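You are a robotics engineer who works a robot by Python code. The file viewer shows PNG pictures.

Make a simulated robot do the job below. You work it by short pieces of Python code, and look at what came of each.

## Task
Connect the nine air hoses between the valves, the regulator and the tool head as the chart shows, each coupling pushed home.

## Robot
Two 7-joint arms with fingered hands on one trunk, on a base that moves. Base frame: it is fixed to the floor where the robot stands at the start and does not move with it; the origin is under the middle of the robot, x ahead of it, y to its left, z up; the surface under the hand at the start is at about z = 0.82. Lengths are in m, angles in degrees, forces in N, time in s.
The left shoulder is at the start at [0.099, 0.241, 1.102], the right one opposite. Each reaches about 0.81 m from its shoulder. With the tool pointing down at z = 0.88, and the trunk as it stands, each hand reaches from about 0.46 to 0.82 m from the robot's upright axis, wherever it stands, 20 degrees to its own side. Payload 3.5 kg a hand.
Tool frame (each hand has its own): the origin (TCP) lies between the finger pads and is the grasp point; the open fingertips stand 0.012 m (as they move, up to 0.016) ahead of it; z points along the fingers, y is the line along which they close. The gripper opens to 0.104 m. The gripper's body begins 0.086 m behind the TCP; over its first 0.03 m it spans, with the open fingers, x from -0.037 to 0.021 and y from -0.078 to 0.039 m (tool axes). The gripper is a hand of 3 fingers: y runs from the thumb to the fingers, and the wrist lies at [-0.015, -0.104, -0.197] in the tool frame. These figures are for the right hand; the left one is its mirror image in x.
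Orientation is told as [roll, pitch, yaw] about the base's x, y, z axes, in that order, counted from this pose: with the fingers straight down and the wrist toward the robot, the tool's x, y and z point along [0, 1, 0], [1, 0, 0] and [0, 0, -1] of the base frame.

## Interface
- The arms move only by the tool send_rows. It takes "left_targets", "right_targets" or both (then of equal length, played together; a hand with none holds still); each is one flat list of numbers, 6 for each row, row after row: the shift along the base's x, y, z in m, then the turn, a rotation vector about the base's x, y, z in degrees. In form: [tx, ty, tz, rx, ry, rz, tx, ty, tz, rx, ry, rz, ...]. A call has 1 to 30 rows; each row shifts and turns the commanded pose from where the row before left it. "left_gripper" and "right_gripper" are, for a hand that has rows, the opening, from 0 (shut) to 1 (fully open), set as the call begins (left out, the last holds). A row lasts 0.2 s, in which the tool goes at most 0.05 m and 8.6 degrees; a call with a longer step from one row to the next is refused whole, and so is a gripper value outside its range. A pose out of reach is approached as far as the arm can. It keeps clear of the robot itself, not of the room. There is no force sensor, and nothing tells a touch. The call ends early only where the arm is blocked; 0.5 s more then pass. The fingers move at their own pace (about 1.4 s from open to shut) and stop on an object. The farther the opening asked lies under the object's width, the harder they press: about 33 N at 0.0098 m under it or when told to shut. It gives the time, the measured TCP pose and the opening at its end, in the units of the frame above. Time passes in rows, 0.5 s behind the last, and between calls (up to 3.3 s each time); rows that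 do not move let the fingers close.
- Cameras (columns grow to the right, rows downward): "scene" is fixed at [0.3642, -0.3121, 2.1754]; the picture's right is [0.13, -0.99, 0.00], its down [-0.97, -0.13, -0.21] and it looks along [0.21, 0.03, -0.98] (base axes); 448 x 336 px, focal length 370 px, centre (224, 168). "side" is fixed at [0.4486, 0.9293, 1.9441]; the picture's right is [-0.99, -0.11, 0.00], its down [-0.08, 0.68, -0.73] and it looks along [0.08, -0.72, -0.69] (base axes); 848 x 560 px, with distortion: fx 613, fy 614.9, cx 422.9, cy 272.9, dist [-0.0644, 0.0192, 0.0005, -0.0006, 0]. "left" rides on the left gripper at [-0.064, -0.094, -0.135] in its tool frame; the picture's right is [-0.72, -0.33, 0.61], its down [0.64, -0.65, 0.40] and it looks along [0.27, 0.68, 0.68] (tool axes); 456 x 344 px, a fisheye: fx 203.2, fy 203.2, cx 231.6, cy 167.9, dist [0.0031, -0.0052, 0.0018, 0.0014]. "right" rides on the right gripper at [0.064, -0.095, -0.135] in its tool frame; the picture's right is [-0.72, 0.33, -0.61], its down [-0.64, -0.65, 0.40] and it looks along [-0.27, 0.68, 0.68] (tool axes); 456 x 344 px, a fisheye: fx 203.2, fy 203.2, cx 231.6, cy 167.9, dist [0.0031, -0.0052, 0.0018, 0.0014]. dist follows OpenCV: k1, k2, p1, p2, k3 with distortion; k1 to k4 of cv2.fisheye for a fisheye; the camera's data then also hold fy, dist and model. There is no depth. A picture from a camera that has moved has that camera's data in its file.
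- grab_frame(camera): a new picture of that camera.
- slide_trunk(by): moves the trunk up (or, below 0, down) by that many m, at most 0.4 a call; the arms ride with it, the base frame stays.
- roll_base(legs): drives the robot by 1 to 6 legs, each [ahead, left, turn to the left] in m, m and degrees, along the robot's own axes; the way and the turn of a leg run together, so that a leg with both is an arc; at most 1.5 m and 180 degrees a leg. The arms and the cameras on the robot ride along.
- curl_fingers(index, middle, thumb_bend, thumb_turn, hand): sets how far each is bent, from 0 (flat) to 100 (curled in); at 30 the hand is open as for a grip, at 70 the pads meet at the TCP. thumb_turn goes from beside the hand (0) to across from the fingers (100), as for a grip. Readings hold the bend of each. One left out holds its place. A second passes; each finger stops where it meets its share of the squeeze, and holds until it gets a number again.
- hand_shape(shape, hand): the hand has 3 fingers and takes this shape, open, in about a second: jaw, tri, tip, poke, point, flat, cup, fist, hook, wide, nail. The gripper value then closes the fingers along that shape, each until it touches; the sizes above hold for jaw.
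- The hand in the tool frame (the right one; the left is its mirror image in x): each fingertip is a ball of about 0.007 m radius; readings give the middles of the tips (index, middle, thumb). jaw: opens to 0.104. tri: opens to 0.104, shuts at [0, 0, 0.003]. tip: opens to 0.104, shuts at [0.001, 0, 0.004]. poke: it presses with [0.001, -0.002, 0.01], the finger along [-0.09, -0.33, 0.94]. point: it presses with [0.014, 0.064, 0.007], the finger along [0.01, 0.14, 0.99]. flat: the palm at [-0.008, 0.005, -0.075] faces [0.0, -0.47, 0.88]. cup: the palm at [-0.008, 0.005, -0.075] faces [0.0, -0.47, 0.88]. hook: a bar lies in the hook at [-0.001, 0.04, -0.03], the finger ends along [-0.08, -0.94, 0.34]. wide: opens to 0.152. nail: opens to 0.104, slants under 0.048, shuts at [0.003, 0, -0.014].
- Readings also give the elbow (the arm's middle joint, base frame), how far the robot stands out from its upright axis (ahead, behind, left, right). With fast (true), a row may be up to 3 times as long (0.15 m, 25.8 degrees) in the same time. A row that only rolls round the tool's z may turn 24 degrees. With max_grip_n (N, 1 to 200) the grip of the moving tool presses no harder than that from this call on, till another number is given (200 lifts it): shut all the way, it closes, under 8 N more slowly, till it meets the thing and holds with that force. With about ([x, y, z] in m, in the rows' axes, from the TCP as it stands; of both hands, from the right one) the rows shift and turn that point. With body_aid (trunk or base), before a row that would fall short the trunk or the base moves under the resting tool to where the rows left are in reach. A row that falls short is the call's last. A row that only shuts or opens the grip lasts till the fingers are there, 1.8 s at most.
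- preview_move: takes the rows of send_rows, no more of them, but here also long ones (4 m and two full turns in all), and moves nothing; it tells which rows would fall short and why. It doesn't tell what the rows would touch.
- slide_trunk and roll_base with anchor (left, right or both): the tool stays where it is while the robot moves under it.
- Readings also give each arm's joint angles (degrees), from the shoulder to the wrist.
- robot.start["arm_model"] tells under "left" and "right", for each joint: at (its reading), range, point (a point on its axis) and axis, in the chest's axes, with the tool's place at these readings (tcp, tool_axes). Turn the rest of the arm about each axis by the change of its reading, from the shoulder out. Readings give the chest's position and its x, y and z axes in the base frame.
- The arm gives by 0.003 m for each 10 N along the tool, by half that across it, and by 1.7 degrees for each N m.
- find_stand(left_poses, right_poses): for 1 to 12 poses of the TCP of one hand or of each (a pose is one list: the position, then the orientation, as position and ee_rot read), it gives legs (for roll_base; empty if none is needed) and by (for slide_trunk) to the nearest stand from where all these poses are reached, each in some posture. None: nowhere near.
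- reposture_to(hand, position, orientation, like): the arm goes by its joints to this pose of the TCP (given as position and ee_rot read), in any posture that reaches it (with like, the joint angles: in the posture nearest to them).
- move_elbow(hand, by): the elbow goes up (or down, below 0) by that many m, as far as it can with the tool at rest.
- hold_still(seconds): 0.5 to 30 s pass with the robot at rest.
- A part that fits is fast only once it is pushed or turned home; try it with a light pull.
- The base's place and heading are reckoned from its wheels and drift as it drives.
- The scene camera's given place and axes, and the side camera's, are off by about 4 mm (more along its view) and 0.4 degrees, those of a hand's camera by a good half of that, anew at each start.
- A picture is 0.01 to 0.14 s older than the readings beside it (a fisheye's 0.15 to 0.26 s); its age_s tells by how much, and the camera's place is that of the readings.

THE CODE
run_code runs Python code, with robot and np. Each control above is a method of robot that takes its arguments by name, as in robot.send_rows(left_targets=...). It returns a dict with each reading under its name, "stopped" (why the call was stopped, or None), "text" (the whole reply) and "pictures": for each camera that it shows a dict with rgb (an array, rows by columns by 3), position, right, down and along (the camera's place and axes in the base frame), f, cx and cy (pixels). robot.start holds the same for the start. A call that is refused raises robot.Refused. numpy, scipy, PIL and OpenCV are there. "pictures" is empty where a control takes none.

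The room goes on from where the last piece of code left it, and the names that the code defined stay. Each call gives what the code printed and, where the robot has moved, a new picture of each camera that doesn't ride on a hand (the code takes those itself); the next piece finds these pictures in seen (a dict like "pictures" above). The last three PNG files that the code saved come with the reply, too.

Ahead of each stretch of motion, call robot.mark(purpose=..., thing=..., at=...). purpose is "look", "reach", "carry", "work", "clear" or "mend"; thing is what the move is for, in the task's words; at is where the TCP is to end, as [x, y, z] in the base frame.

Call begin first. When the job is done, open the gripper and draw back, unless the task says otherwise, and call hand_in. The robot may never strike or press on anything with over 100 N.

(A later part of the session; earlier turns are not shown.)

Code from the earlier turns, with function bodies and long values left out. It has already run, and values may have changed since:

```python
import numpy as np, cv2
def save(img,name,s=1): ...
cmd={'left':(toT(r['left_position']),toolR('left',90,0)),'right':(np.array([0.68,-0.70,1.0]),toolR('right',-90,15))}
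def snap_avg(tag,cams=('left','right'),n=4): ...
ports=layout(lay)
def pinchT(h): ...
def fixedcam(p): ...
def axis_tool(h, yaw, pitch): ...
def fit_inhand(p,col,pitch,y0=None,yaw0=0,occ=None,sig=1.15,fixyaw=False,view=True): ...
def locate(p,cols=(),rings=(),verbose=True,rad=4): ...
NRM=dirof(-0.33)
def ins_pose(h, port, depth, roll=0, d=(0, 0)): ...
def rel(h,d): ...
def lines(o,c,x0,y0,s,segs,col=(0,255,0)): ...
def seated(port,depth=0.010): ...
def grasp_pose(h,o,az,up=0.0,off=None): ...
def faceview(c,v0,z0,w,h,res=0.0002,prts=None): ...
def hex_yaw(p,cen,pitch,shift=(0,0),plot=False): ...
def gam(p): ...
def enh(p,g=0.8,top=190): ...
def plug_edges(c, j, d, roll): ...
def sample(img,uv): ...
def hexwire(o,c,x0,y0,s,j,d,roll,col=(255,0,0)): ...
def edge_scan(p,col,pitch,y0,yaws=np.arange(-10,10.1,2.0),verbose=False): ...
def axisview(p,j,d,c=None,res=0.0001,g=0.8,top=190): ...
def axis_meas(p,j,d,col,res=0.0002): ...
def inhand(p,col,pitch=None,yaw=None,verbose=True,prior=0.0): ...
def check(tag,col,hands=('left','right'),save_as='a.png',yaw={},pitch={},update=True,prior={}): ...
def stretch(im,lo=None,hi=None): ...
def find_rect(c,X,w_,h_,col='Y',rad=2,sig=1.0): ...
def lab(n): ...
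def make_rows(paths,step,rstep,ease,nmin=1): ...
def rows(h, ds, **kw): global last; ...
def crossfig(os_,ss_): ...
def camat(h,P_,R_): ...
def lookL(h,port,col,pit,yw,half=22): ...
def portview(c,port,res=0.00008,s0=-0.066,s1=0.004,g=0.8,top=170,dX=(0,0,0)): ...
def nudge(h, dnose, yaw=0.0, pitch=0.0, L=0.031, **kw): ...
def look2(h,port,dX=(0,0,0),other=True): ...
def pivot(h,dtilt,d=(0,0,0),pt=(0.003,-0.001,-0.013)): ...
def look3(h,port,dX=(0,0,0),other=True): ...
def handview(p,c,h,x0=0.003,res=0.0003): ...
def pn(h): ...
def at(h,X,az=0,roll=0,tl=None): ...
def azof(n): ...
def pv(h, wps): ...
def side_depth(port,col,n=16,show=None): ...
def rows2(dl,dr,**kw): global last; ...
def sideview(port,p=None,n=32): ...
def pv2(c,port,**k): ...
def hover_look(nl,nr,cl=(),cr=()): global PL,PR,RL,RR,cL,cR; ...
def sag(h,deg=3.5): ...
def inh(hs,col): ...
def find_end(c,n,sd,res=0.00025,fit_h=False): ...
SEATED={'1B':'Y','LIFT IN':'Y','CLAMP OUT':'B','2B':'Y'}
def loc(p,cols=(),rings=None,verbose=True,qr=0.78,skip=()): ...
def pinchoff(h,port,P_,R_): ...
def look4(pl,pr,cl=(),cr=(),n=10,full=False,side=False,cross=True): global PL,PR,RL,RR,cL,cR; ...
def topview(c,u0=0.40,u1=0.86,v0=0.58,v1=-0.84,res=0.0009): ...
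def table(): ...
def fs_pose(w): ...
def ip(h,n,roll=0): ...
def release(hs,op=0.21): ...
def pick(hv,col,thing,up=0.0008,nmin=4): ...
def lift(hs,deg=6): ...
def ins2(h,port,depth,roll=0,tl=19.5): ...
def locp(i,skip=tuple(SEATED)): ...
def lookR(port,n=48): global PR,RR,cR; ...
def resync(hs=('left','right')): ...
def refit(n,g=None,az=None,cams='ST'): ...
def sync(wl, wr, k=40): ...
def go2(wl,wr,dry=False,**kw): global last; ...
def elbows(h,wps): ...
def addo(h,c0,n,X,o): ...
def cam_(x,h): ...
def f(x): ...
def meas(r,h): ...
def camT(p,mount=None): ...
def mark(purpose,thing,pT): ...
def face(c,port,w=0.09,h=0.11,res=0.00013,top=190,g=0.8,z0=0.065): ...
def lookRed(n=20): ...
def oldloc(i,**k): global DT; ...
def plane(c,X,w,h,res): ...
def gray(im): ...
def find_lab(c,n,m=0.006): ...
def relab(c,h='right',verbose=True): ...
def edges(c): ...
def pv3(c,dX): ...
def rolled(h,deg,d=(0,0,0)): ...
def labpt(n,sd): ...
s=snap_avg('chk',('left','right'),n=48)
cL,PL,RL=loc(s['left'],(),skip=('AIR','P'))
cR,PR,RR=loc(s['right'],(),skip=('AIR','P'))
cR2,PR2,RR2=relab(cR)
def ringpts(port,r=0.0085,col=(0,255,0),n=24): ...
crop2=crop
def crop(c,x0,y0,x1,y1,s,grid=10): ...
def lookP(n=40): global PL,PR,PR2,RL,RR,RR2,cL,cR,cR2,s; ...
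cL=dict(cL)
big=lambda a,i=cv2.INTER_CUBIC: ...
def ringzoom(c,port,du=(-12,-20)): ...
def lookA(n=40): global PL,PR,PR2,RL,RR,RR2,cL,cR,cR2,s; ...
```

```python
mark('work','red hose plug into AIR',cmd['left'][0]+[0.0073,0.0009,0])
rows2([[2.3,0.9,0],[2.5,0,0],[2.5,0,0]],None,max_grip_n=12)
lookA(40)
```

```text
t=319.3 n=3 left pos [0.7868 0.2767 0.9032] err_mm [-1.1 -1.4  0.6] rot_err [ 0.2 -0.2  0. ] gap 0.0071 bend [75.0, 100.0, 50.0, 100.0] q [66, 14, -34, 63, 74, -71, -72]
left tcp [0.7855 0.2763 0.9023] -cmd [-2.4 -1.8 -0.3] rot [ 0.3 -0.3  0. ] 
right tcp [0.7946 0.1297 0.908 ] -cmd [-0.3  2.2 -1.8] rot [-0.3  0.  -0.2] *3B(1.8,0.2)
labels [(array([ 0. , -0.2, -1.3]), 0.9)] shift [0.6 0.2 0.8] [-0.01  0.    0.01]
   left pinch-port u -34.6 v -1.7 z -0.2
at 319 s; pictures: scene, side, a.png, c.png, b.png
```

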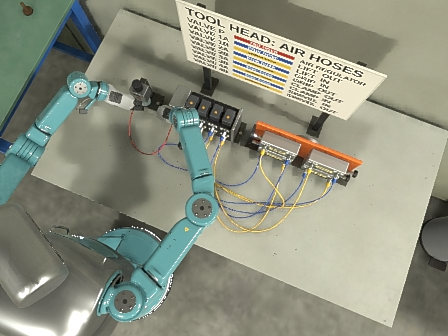

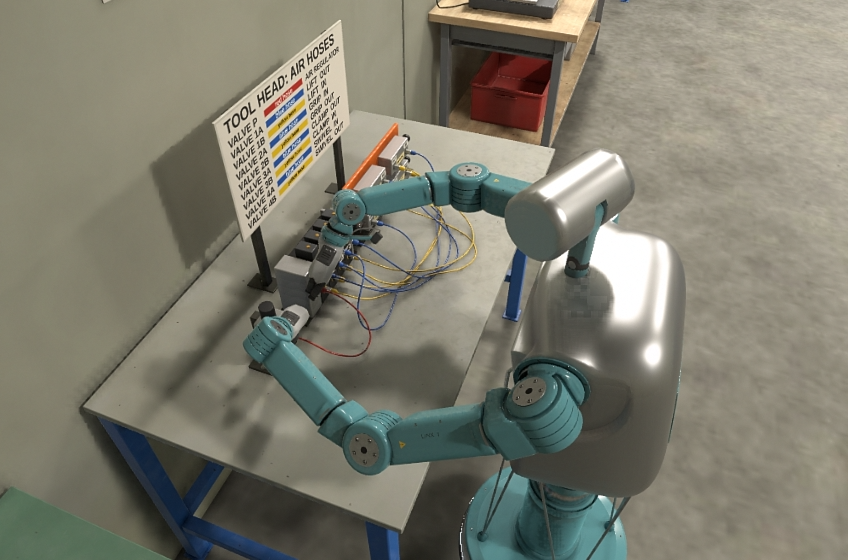

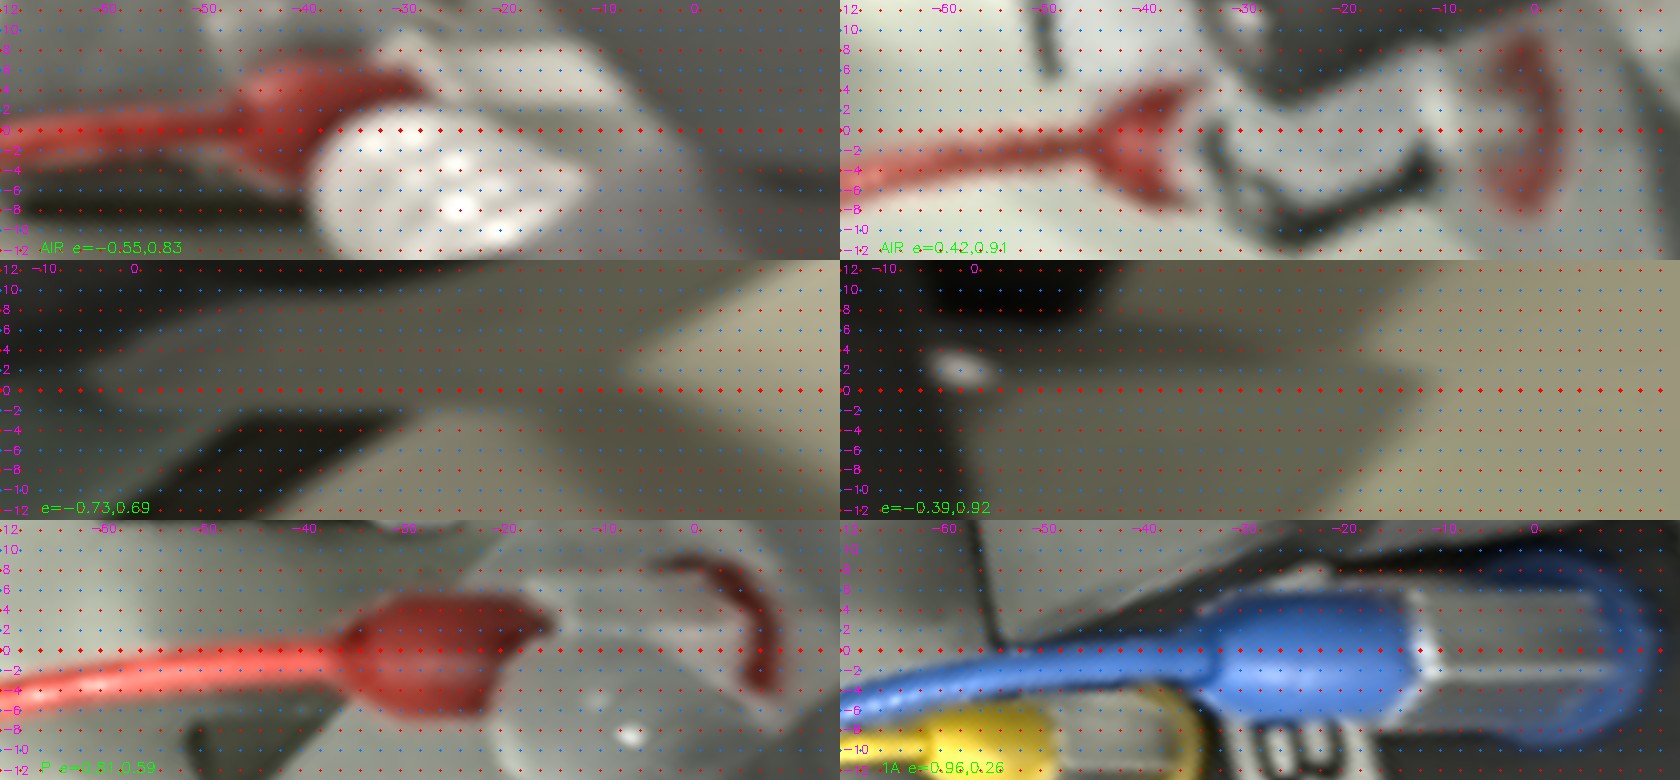

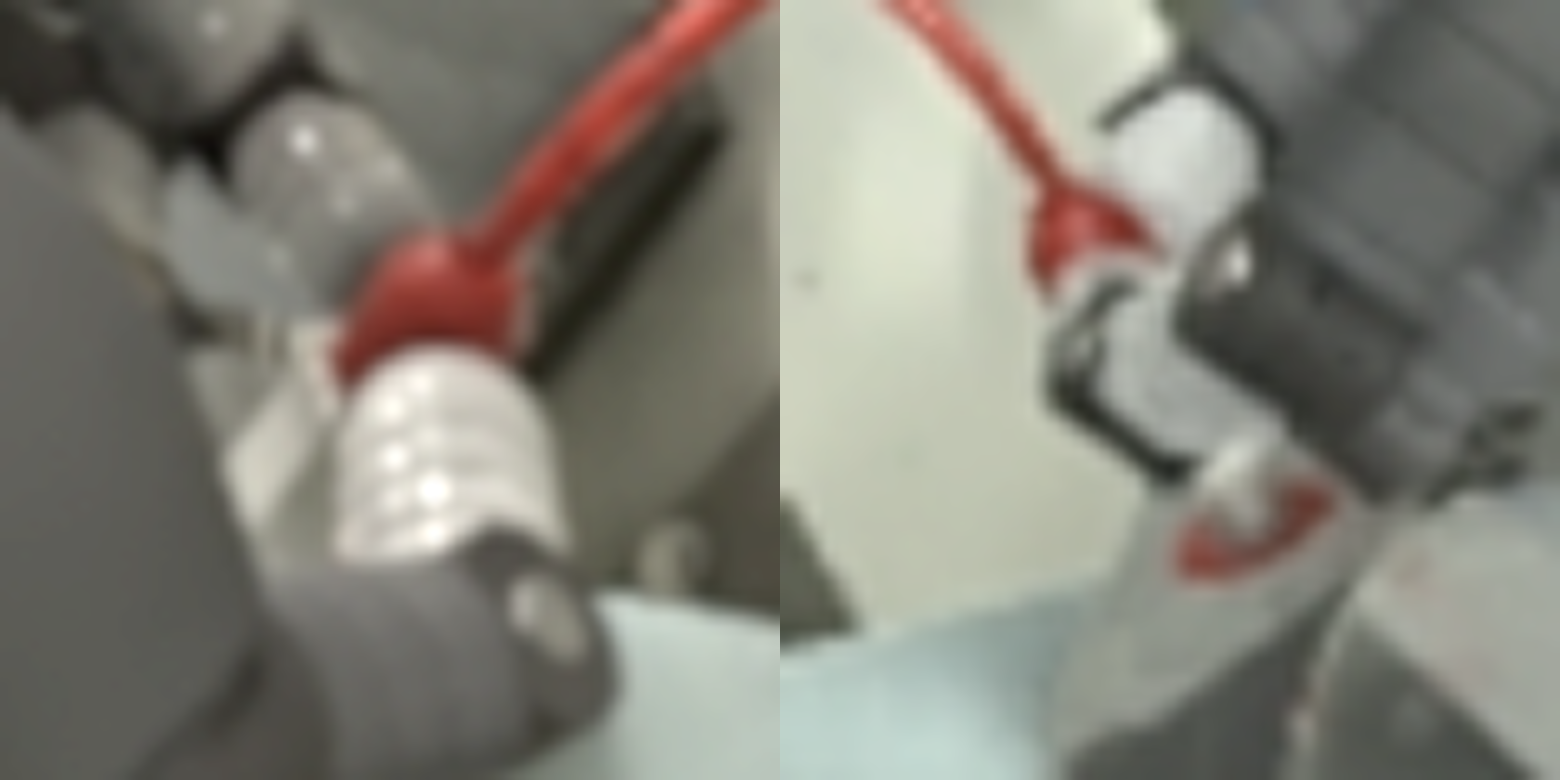

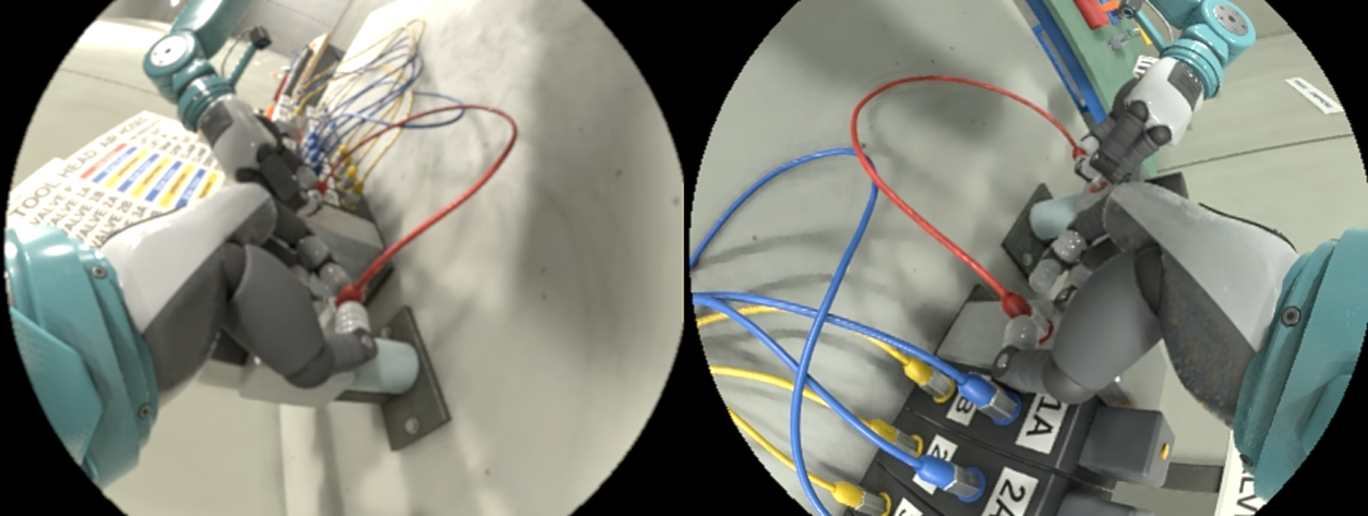

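```python
rows2([[1.6,0.9,0.5],[1.6,0.9,0.5]],None,max_grip_n=12)
lookA(30)
```

```text
t=320.3 n=2 left pos [0.7881 0.2798 0.905 ] err_mm [-3.  -0.1  1.4] rot_err [ 0.2 -0.  -0.1] gap 0.0075 bend [75.0, 100.0, 50.0, 100.0] q [67, 14, -33, 61, 75, -71, -74]
left tcp [0.788  0.2791 0.903 ] -cmd [-3.1 -0.8 -0.6] rot [ 0.2 -0.  -0.1] 
right tcp [0.7947 0.1297 0.908 ] -cmd [-0.3  2.2 -1.8] rot [-0.3  0.  -0.2] *3B(1.9,0.2)
labels [(array([ 0. , -0.3, -1.3]), 0.9)] shift [0.6 0.2 0.8] [-0.01  0.    0.01]
   left pinch-port u -32.0 v 1.1 z 0.4
at 320 s; pictures: scene, side, a.png, c.png, b.png
```

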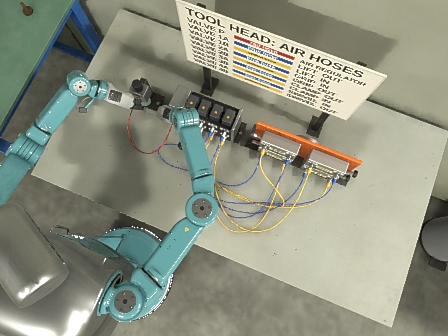

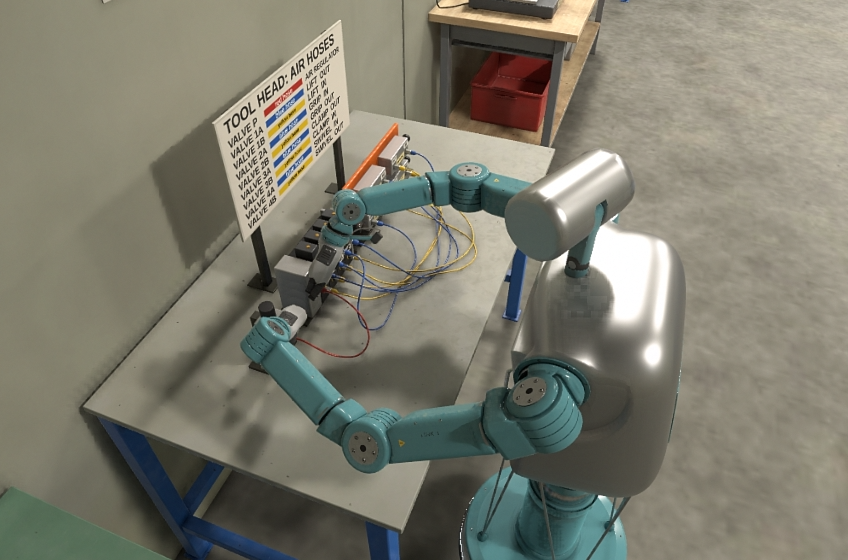

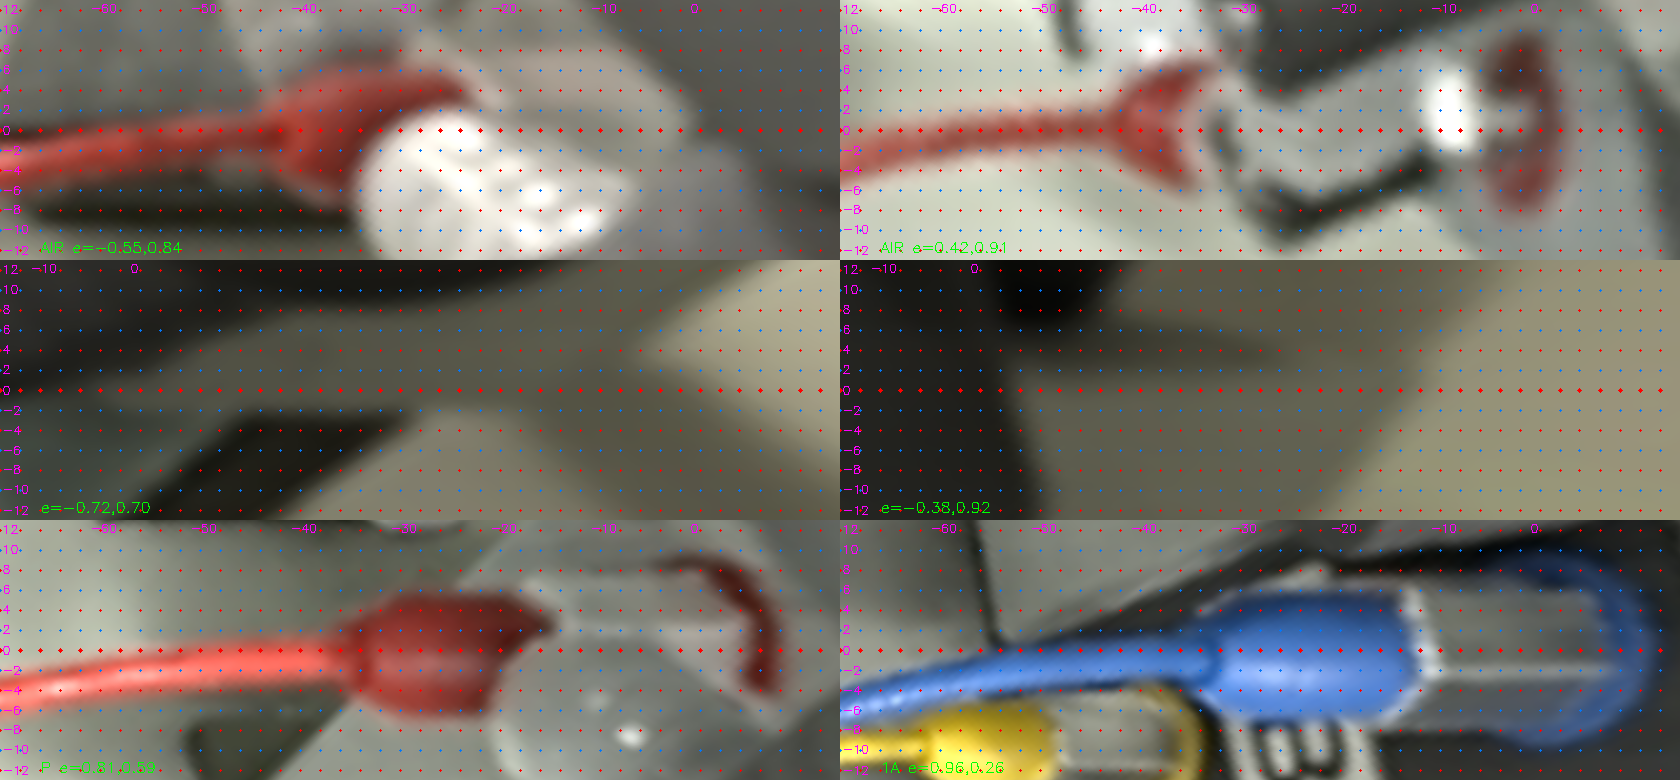

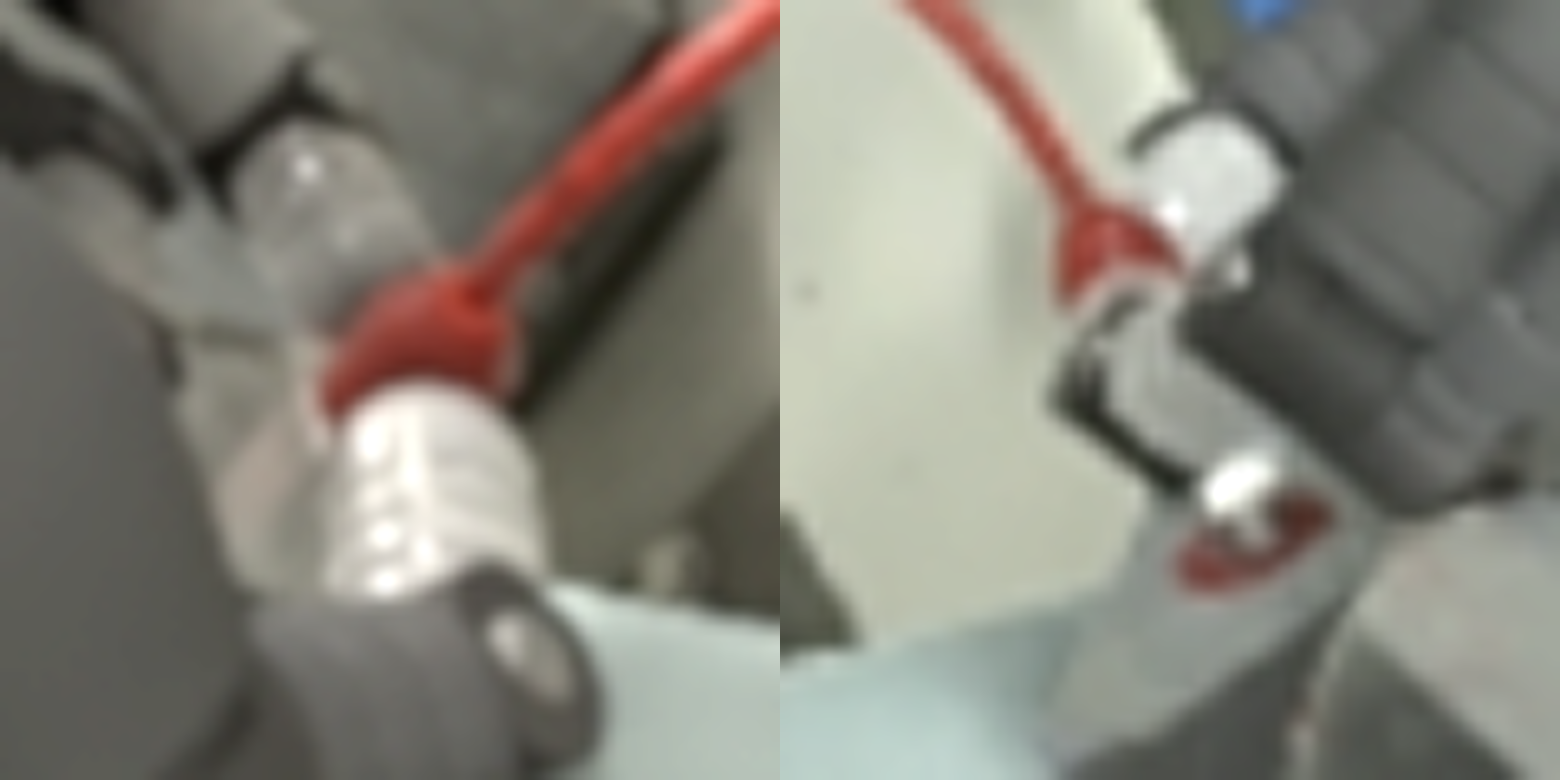

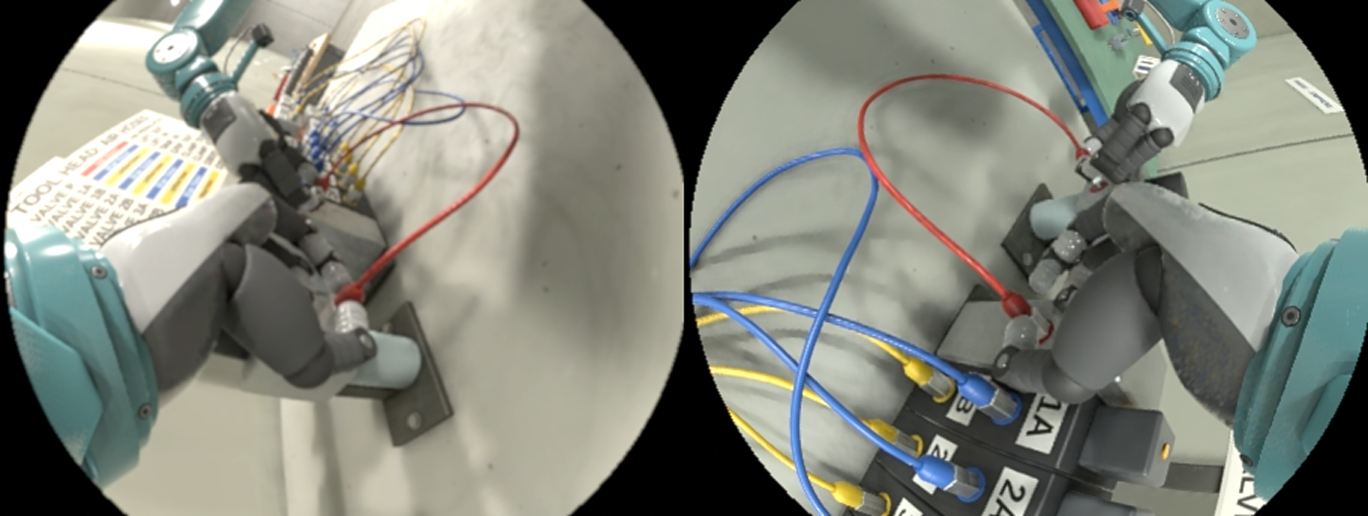

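```python
mark('work','red hose plug pushed home in AIR',cmd['left'][0]+[0.007,0,0])
rows2([[0,0,0],[3.7,0.3,0],[3.7,0.3,0],[3.7,0.3,0],[3.4,0.3,0]],None,max_grip_n=24)
lookA(30)
```

```text
t=321.6 n=5 left pos [0.7954 0.277  0.9035] err_mm [-10.3  -4.1  -0.1] rot_err [ 0.3  0.1 -0.7] gap 0.0071 bend [75.0, 100.0, 50.0, 100.0] q [69, 12, -33, 56, 76, -72, -76]
left tcp [0.7951 0.2771 0.9018] -cmd [-10.5  -3.9  -1.8] rot [ 0.3  0.2 -0.6] 
right tcp [0.7931 0.1299 0.9099] -cmd [-1.8  2.4  0.1] rot [-0.3 -0.1 -0.2] *3B(1.7,0.1)
labels [(array([ 0. ,  0.1, -0.5]), 0.9)] shift [ 0.2 -0.1  0.3] [-0. -0.  0.]
   left pinch-port u -24.9 v -0.8 z -0.7
at 322 s; pictures: scene, side, a.png, c.png, b.png
```

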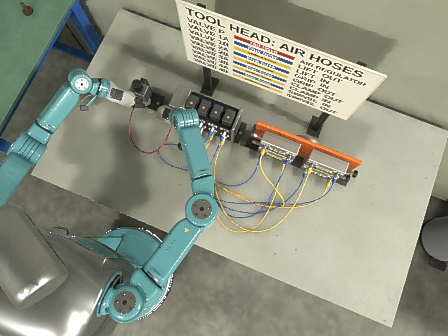

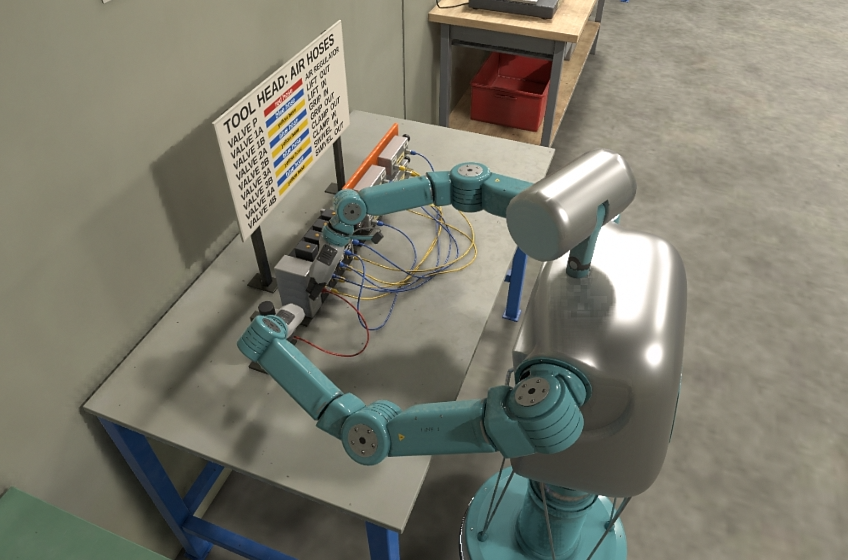

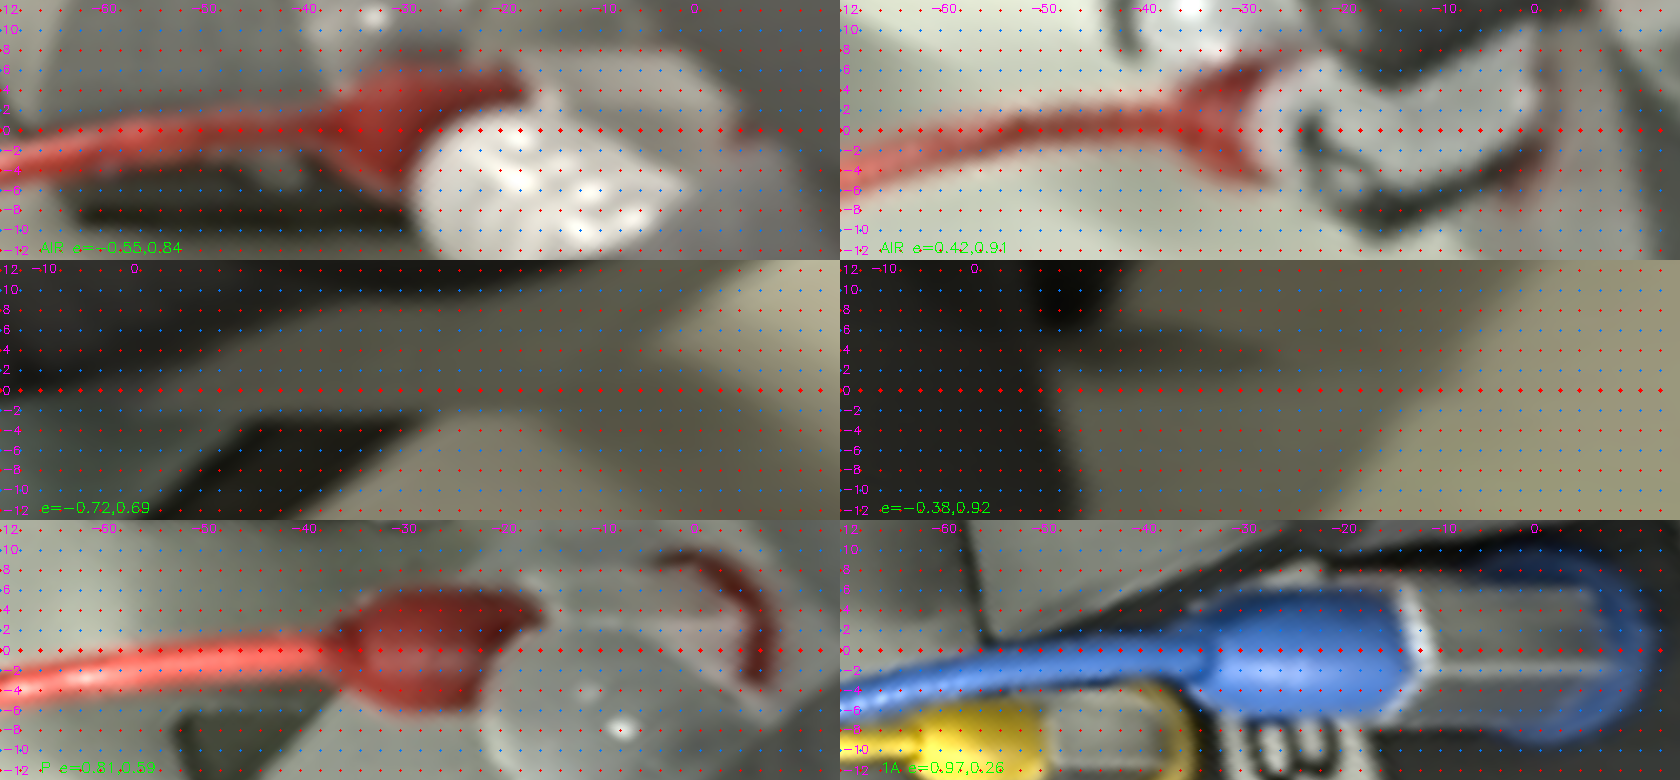

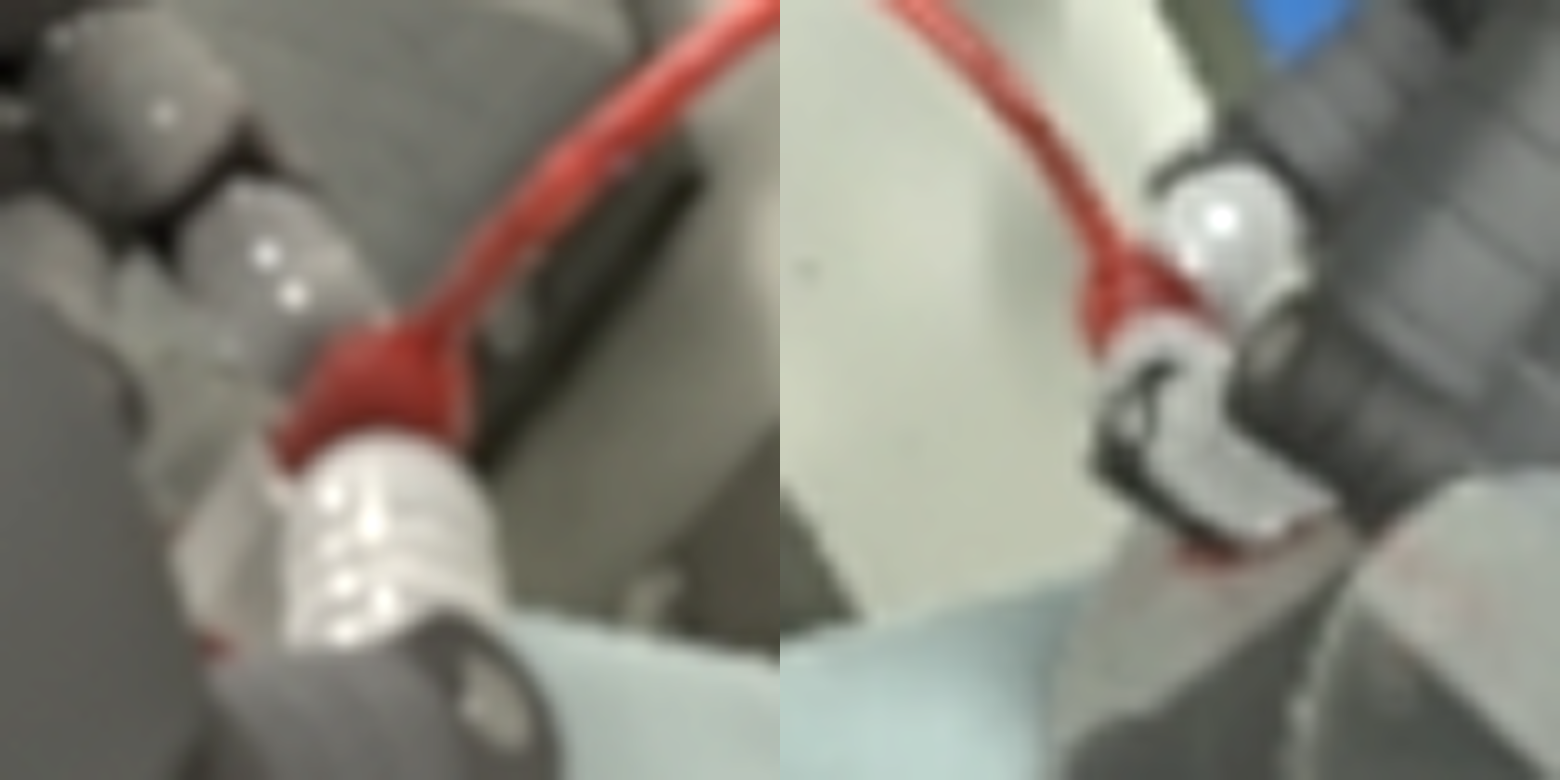

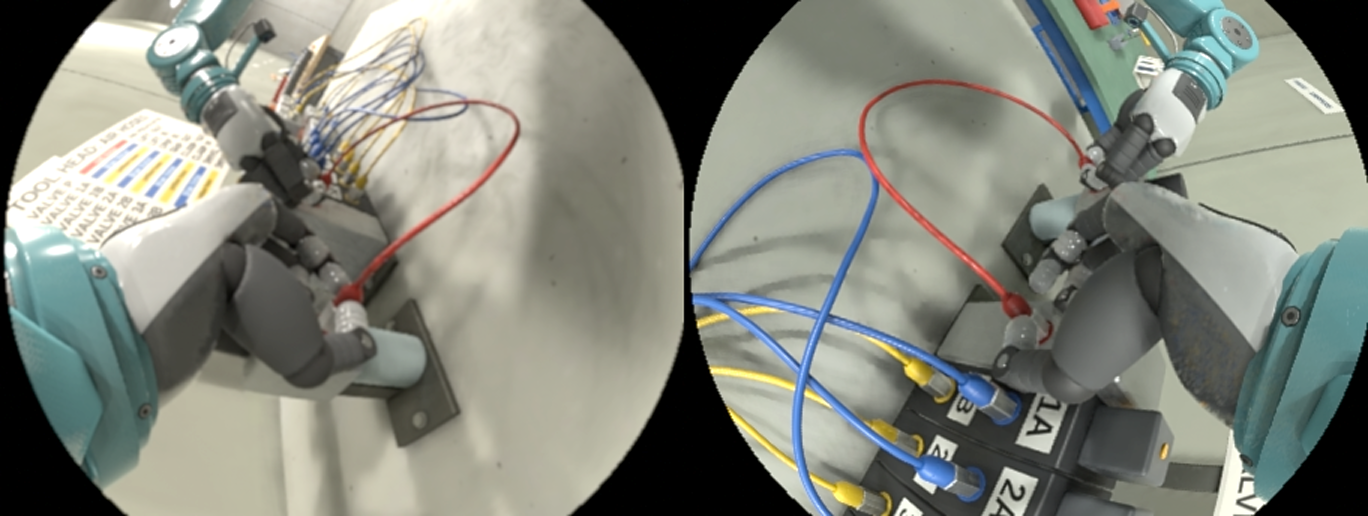

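```python
pL0,pR0=cL,cR2
rows2([[2.5,0.5,0.3],[0,0,0]],None,max_grip_n=26)
lookA(30)
```

```text
t=322.0 n=2 left pos [0.7957 0.2766 0.9033] err_mm [-12.4  -5.   -0.6] rot_err [ 0.4  0.3 -0.9] gap 0.0074 bend [75.0, 100.0, 50.0, 100.0] q [69, 12, -33, 54, 76, -72, -77]
left tcp [0.7954 0.2763 0.9022] -cmd [-12.7  -5.2  -1.7] rot [ 0.4  0.3 -0.9] 
right tcp [0.7917 0.13   0.9103] -cmd [-3.2  2.5  0.5] rot [-0.3 -0.2 -0.3] 
labels [(array([ 0. , -0.1, -1.3]), 0.9)] shift [0.6 0.  0.8] [-0.01 -0.    0.01]
   left pinch-port u -24.5 v -1.6 z -0.3
at 322 s; pictures: scene, side, a.png, c.png, b.png
```

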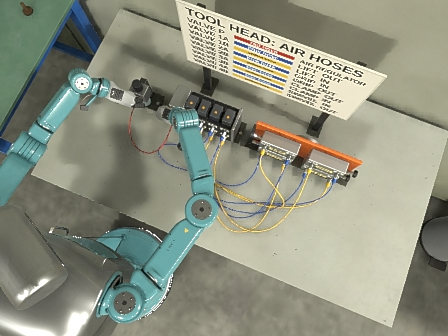

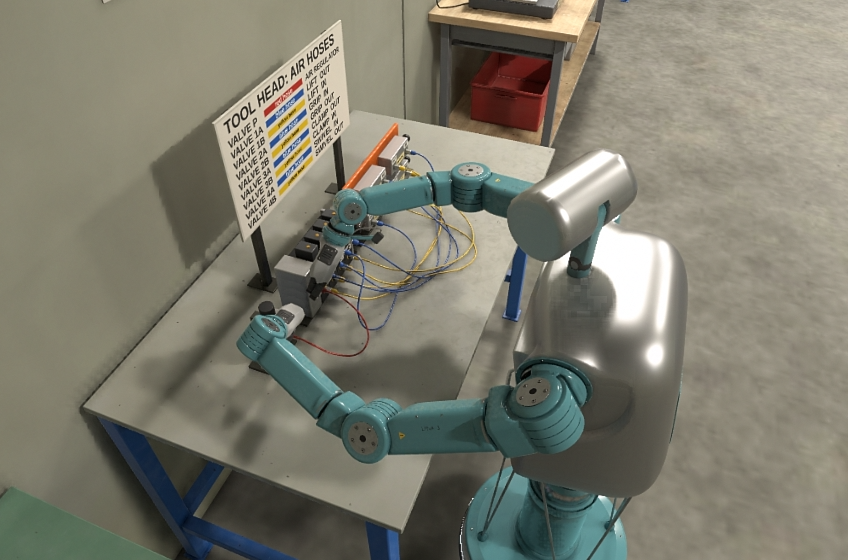

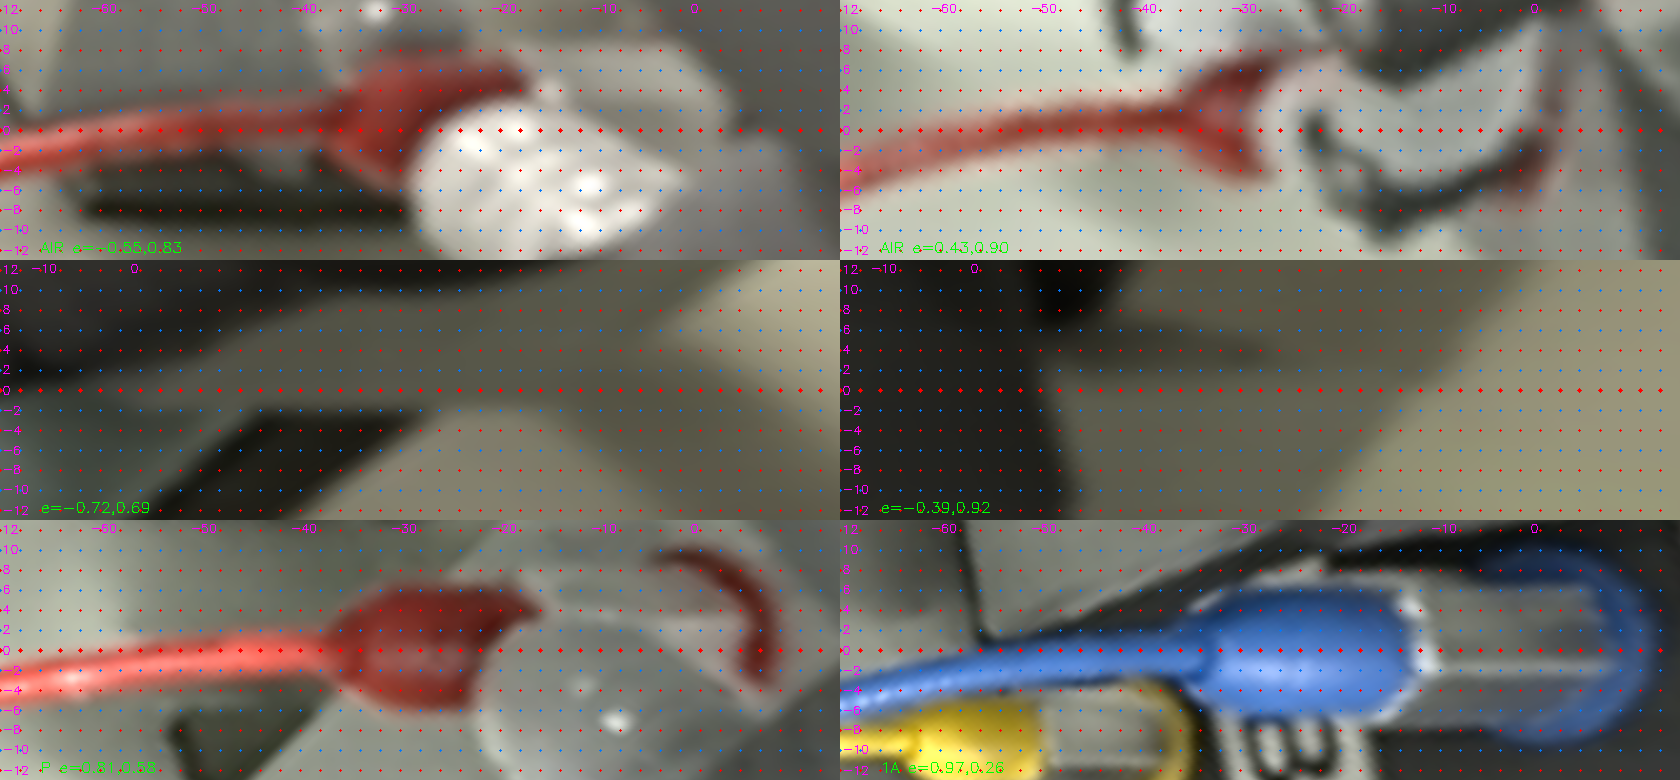

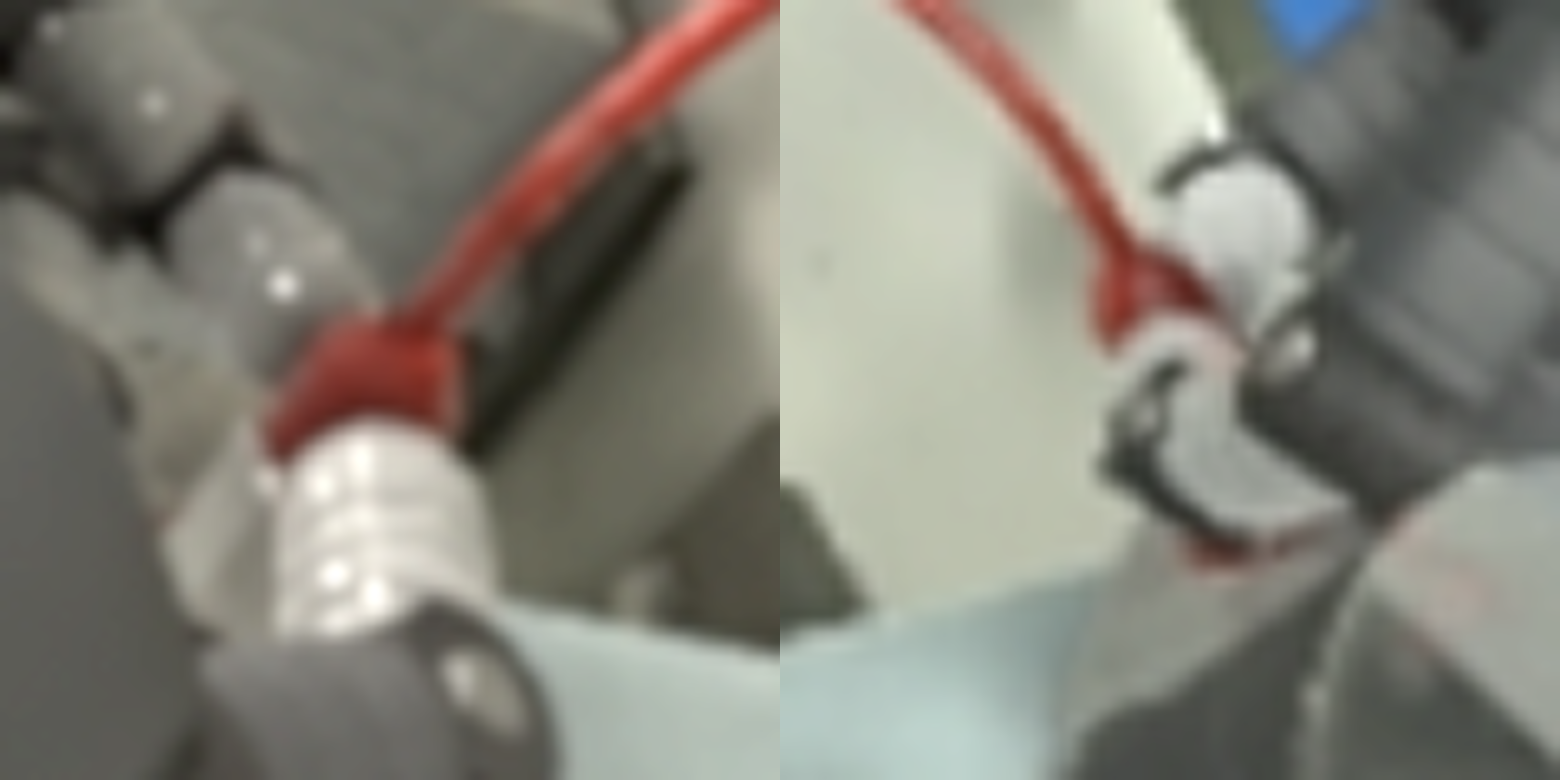

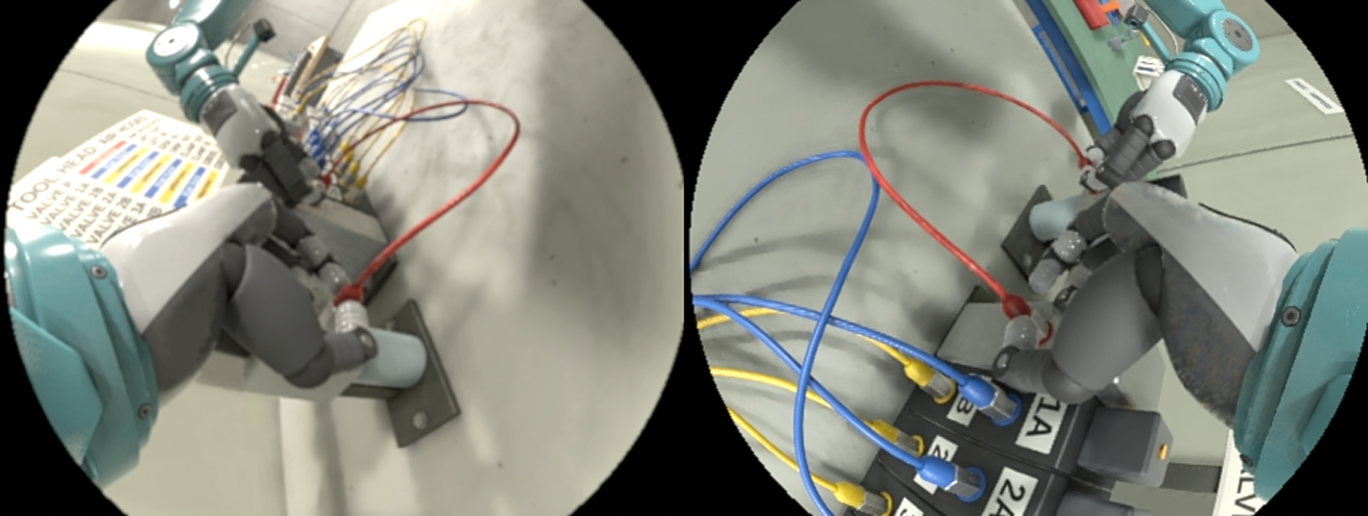

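```python
mark('work','light pull on the red hose plug in AIR',cmd['left'][0]+[-0.015,-0.003,0])
rows2([[-5.2,-1.2,0],[-5.2,-1.2,0],[-5.0,-0.8,0]],None,max_grip_n=12)
lookA(30)
```

```text
t=323.1 n=3 left pos [0.7943 0.2773 0.9042] err_mm [ 1.6 -1.   0.3] rot_err [ 0.1 -0.2 -0.1] gap 0.0063 bend [75.0, 100.0, 50.0, 100.0] q [68, 13, -33, 60, 75, -71, -74]
left tcp [0.7935 0.2776 0.9029] -cmd [ 0.8 -0.8 -1. ] rot [ 0.1 -0.3  0. ] 
right tcp [0.7956 0.1299 0.9084] -cmd [ 0.7  2.4 -1.4] rot [-0.3 -0.  -0.3] *3B(1.7,-0.1)
labels [(array([ 0. , -0.3, -0.6]), 0.9)] shift [0.3 0.2 0.4] [-0.01  0.    0.01]
   left pinch-port u -26.6 v -0.4 z 0.3
at 323 s; pictures: scene, side, a.png, c.png, b.png
```

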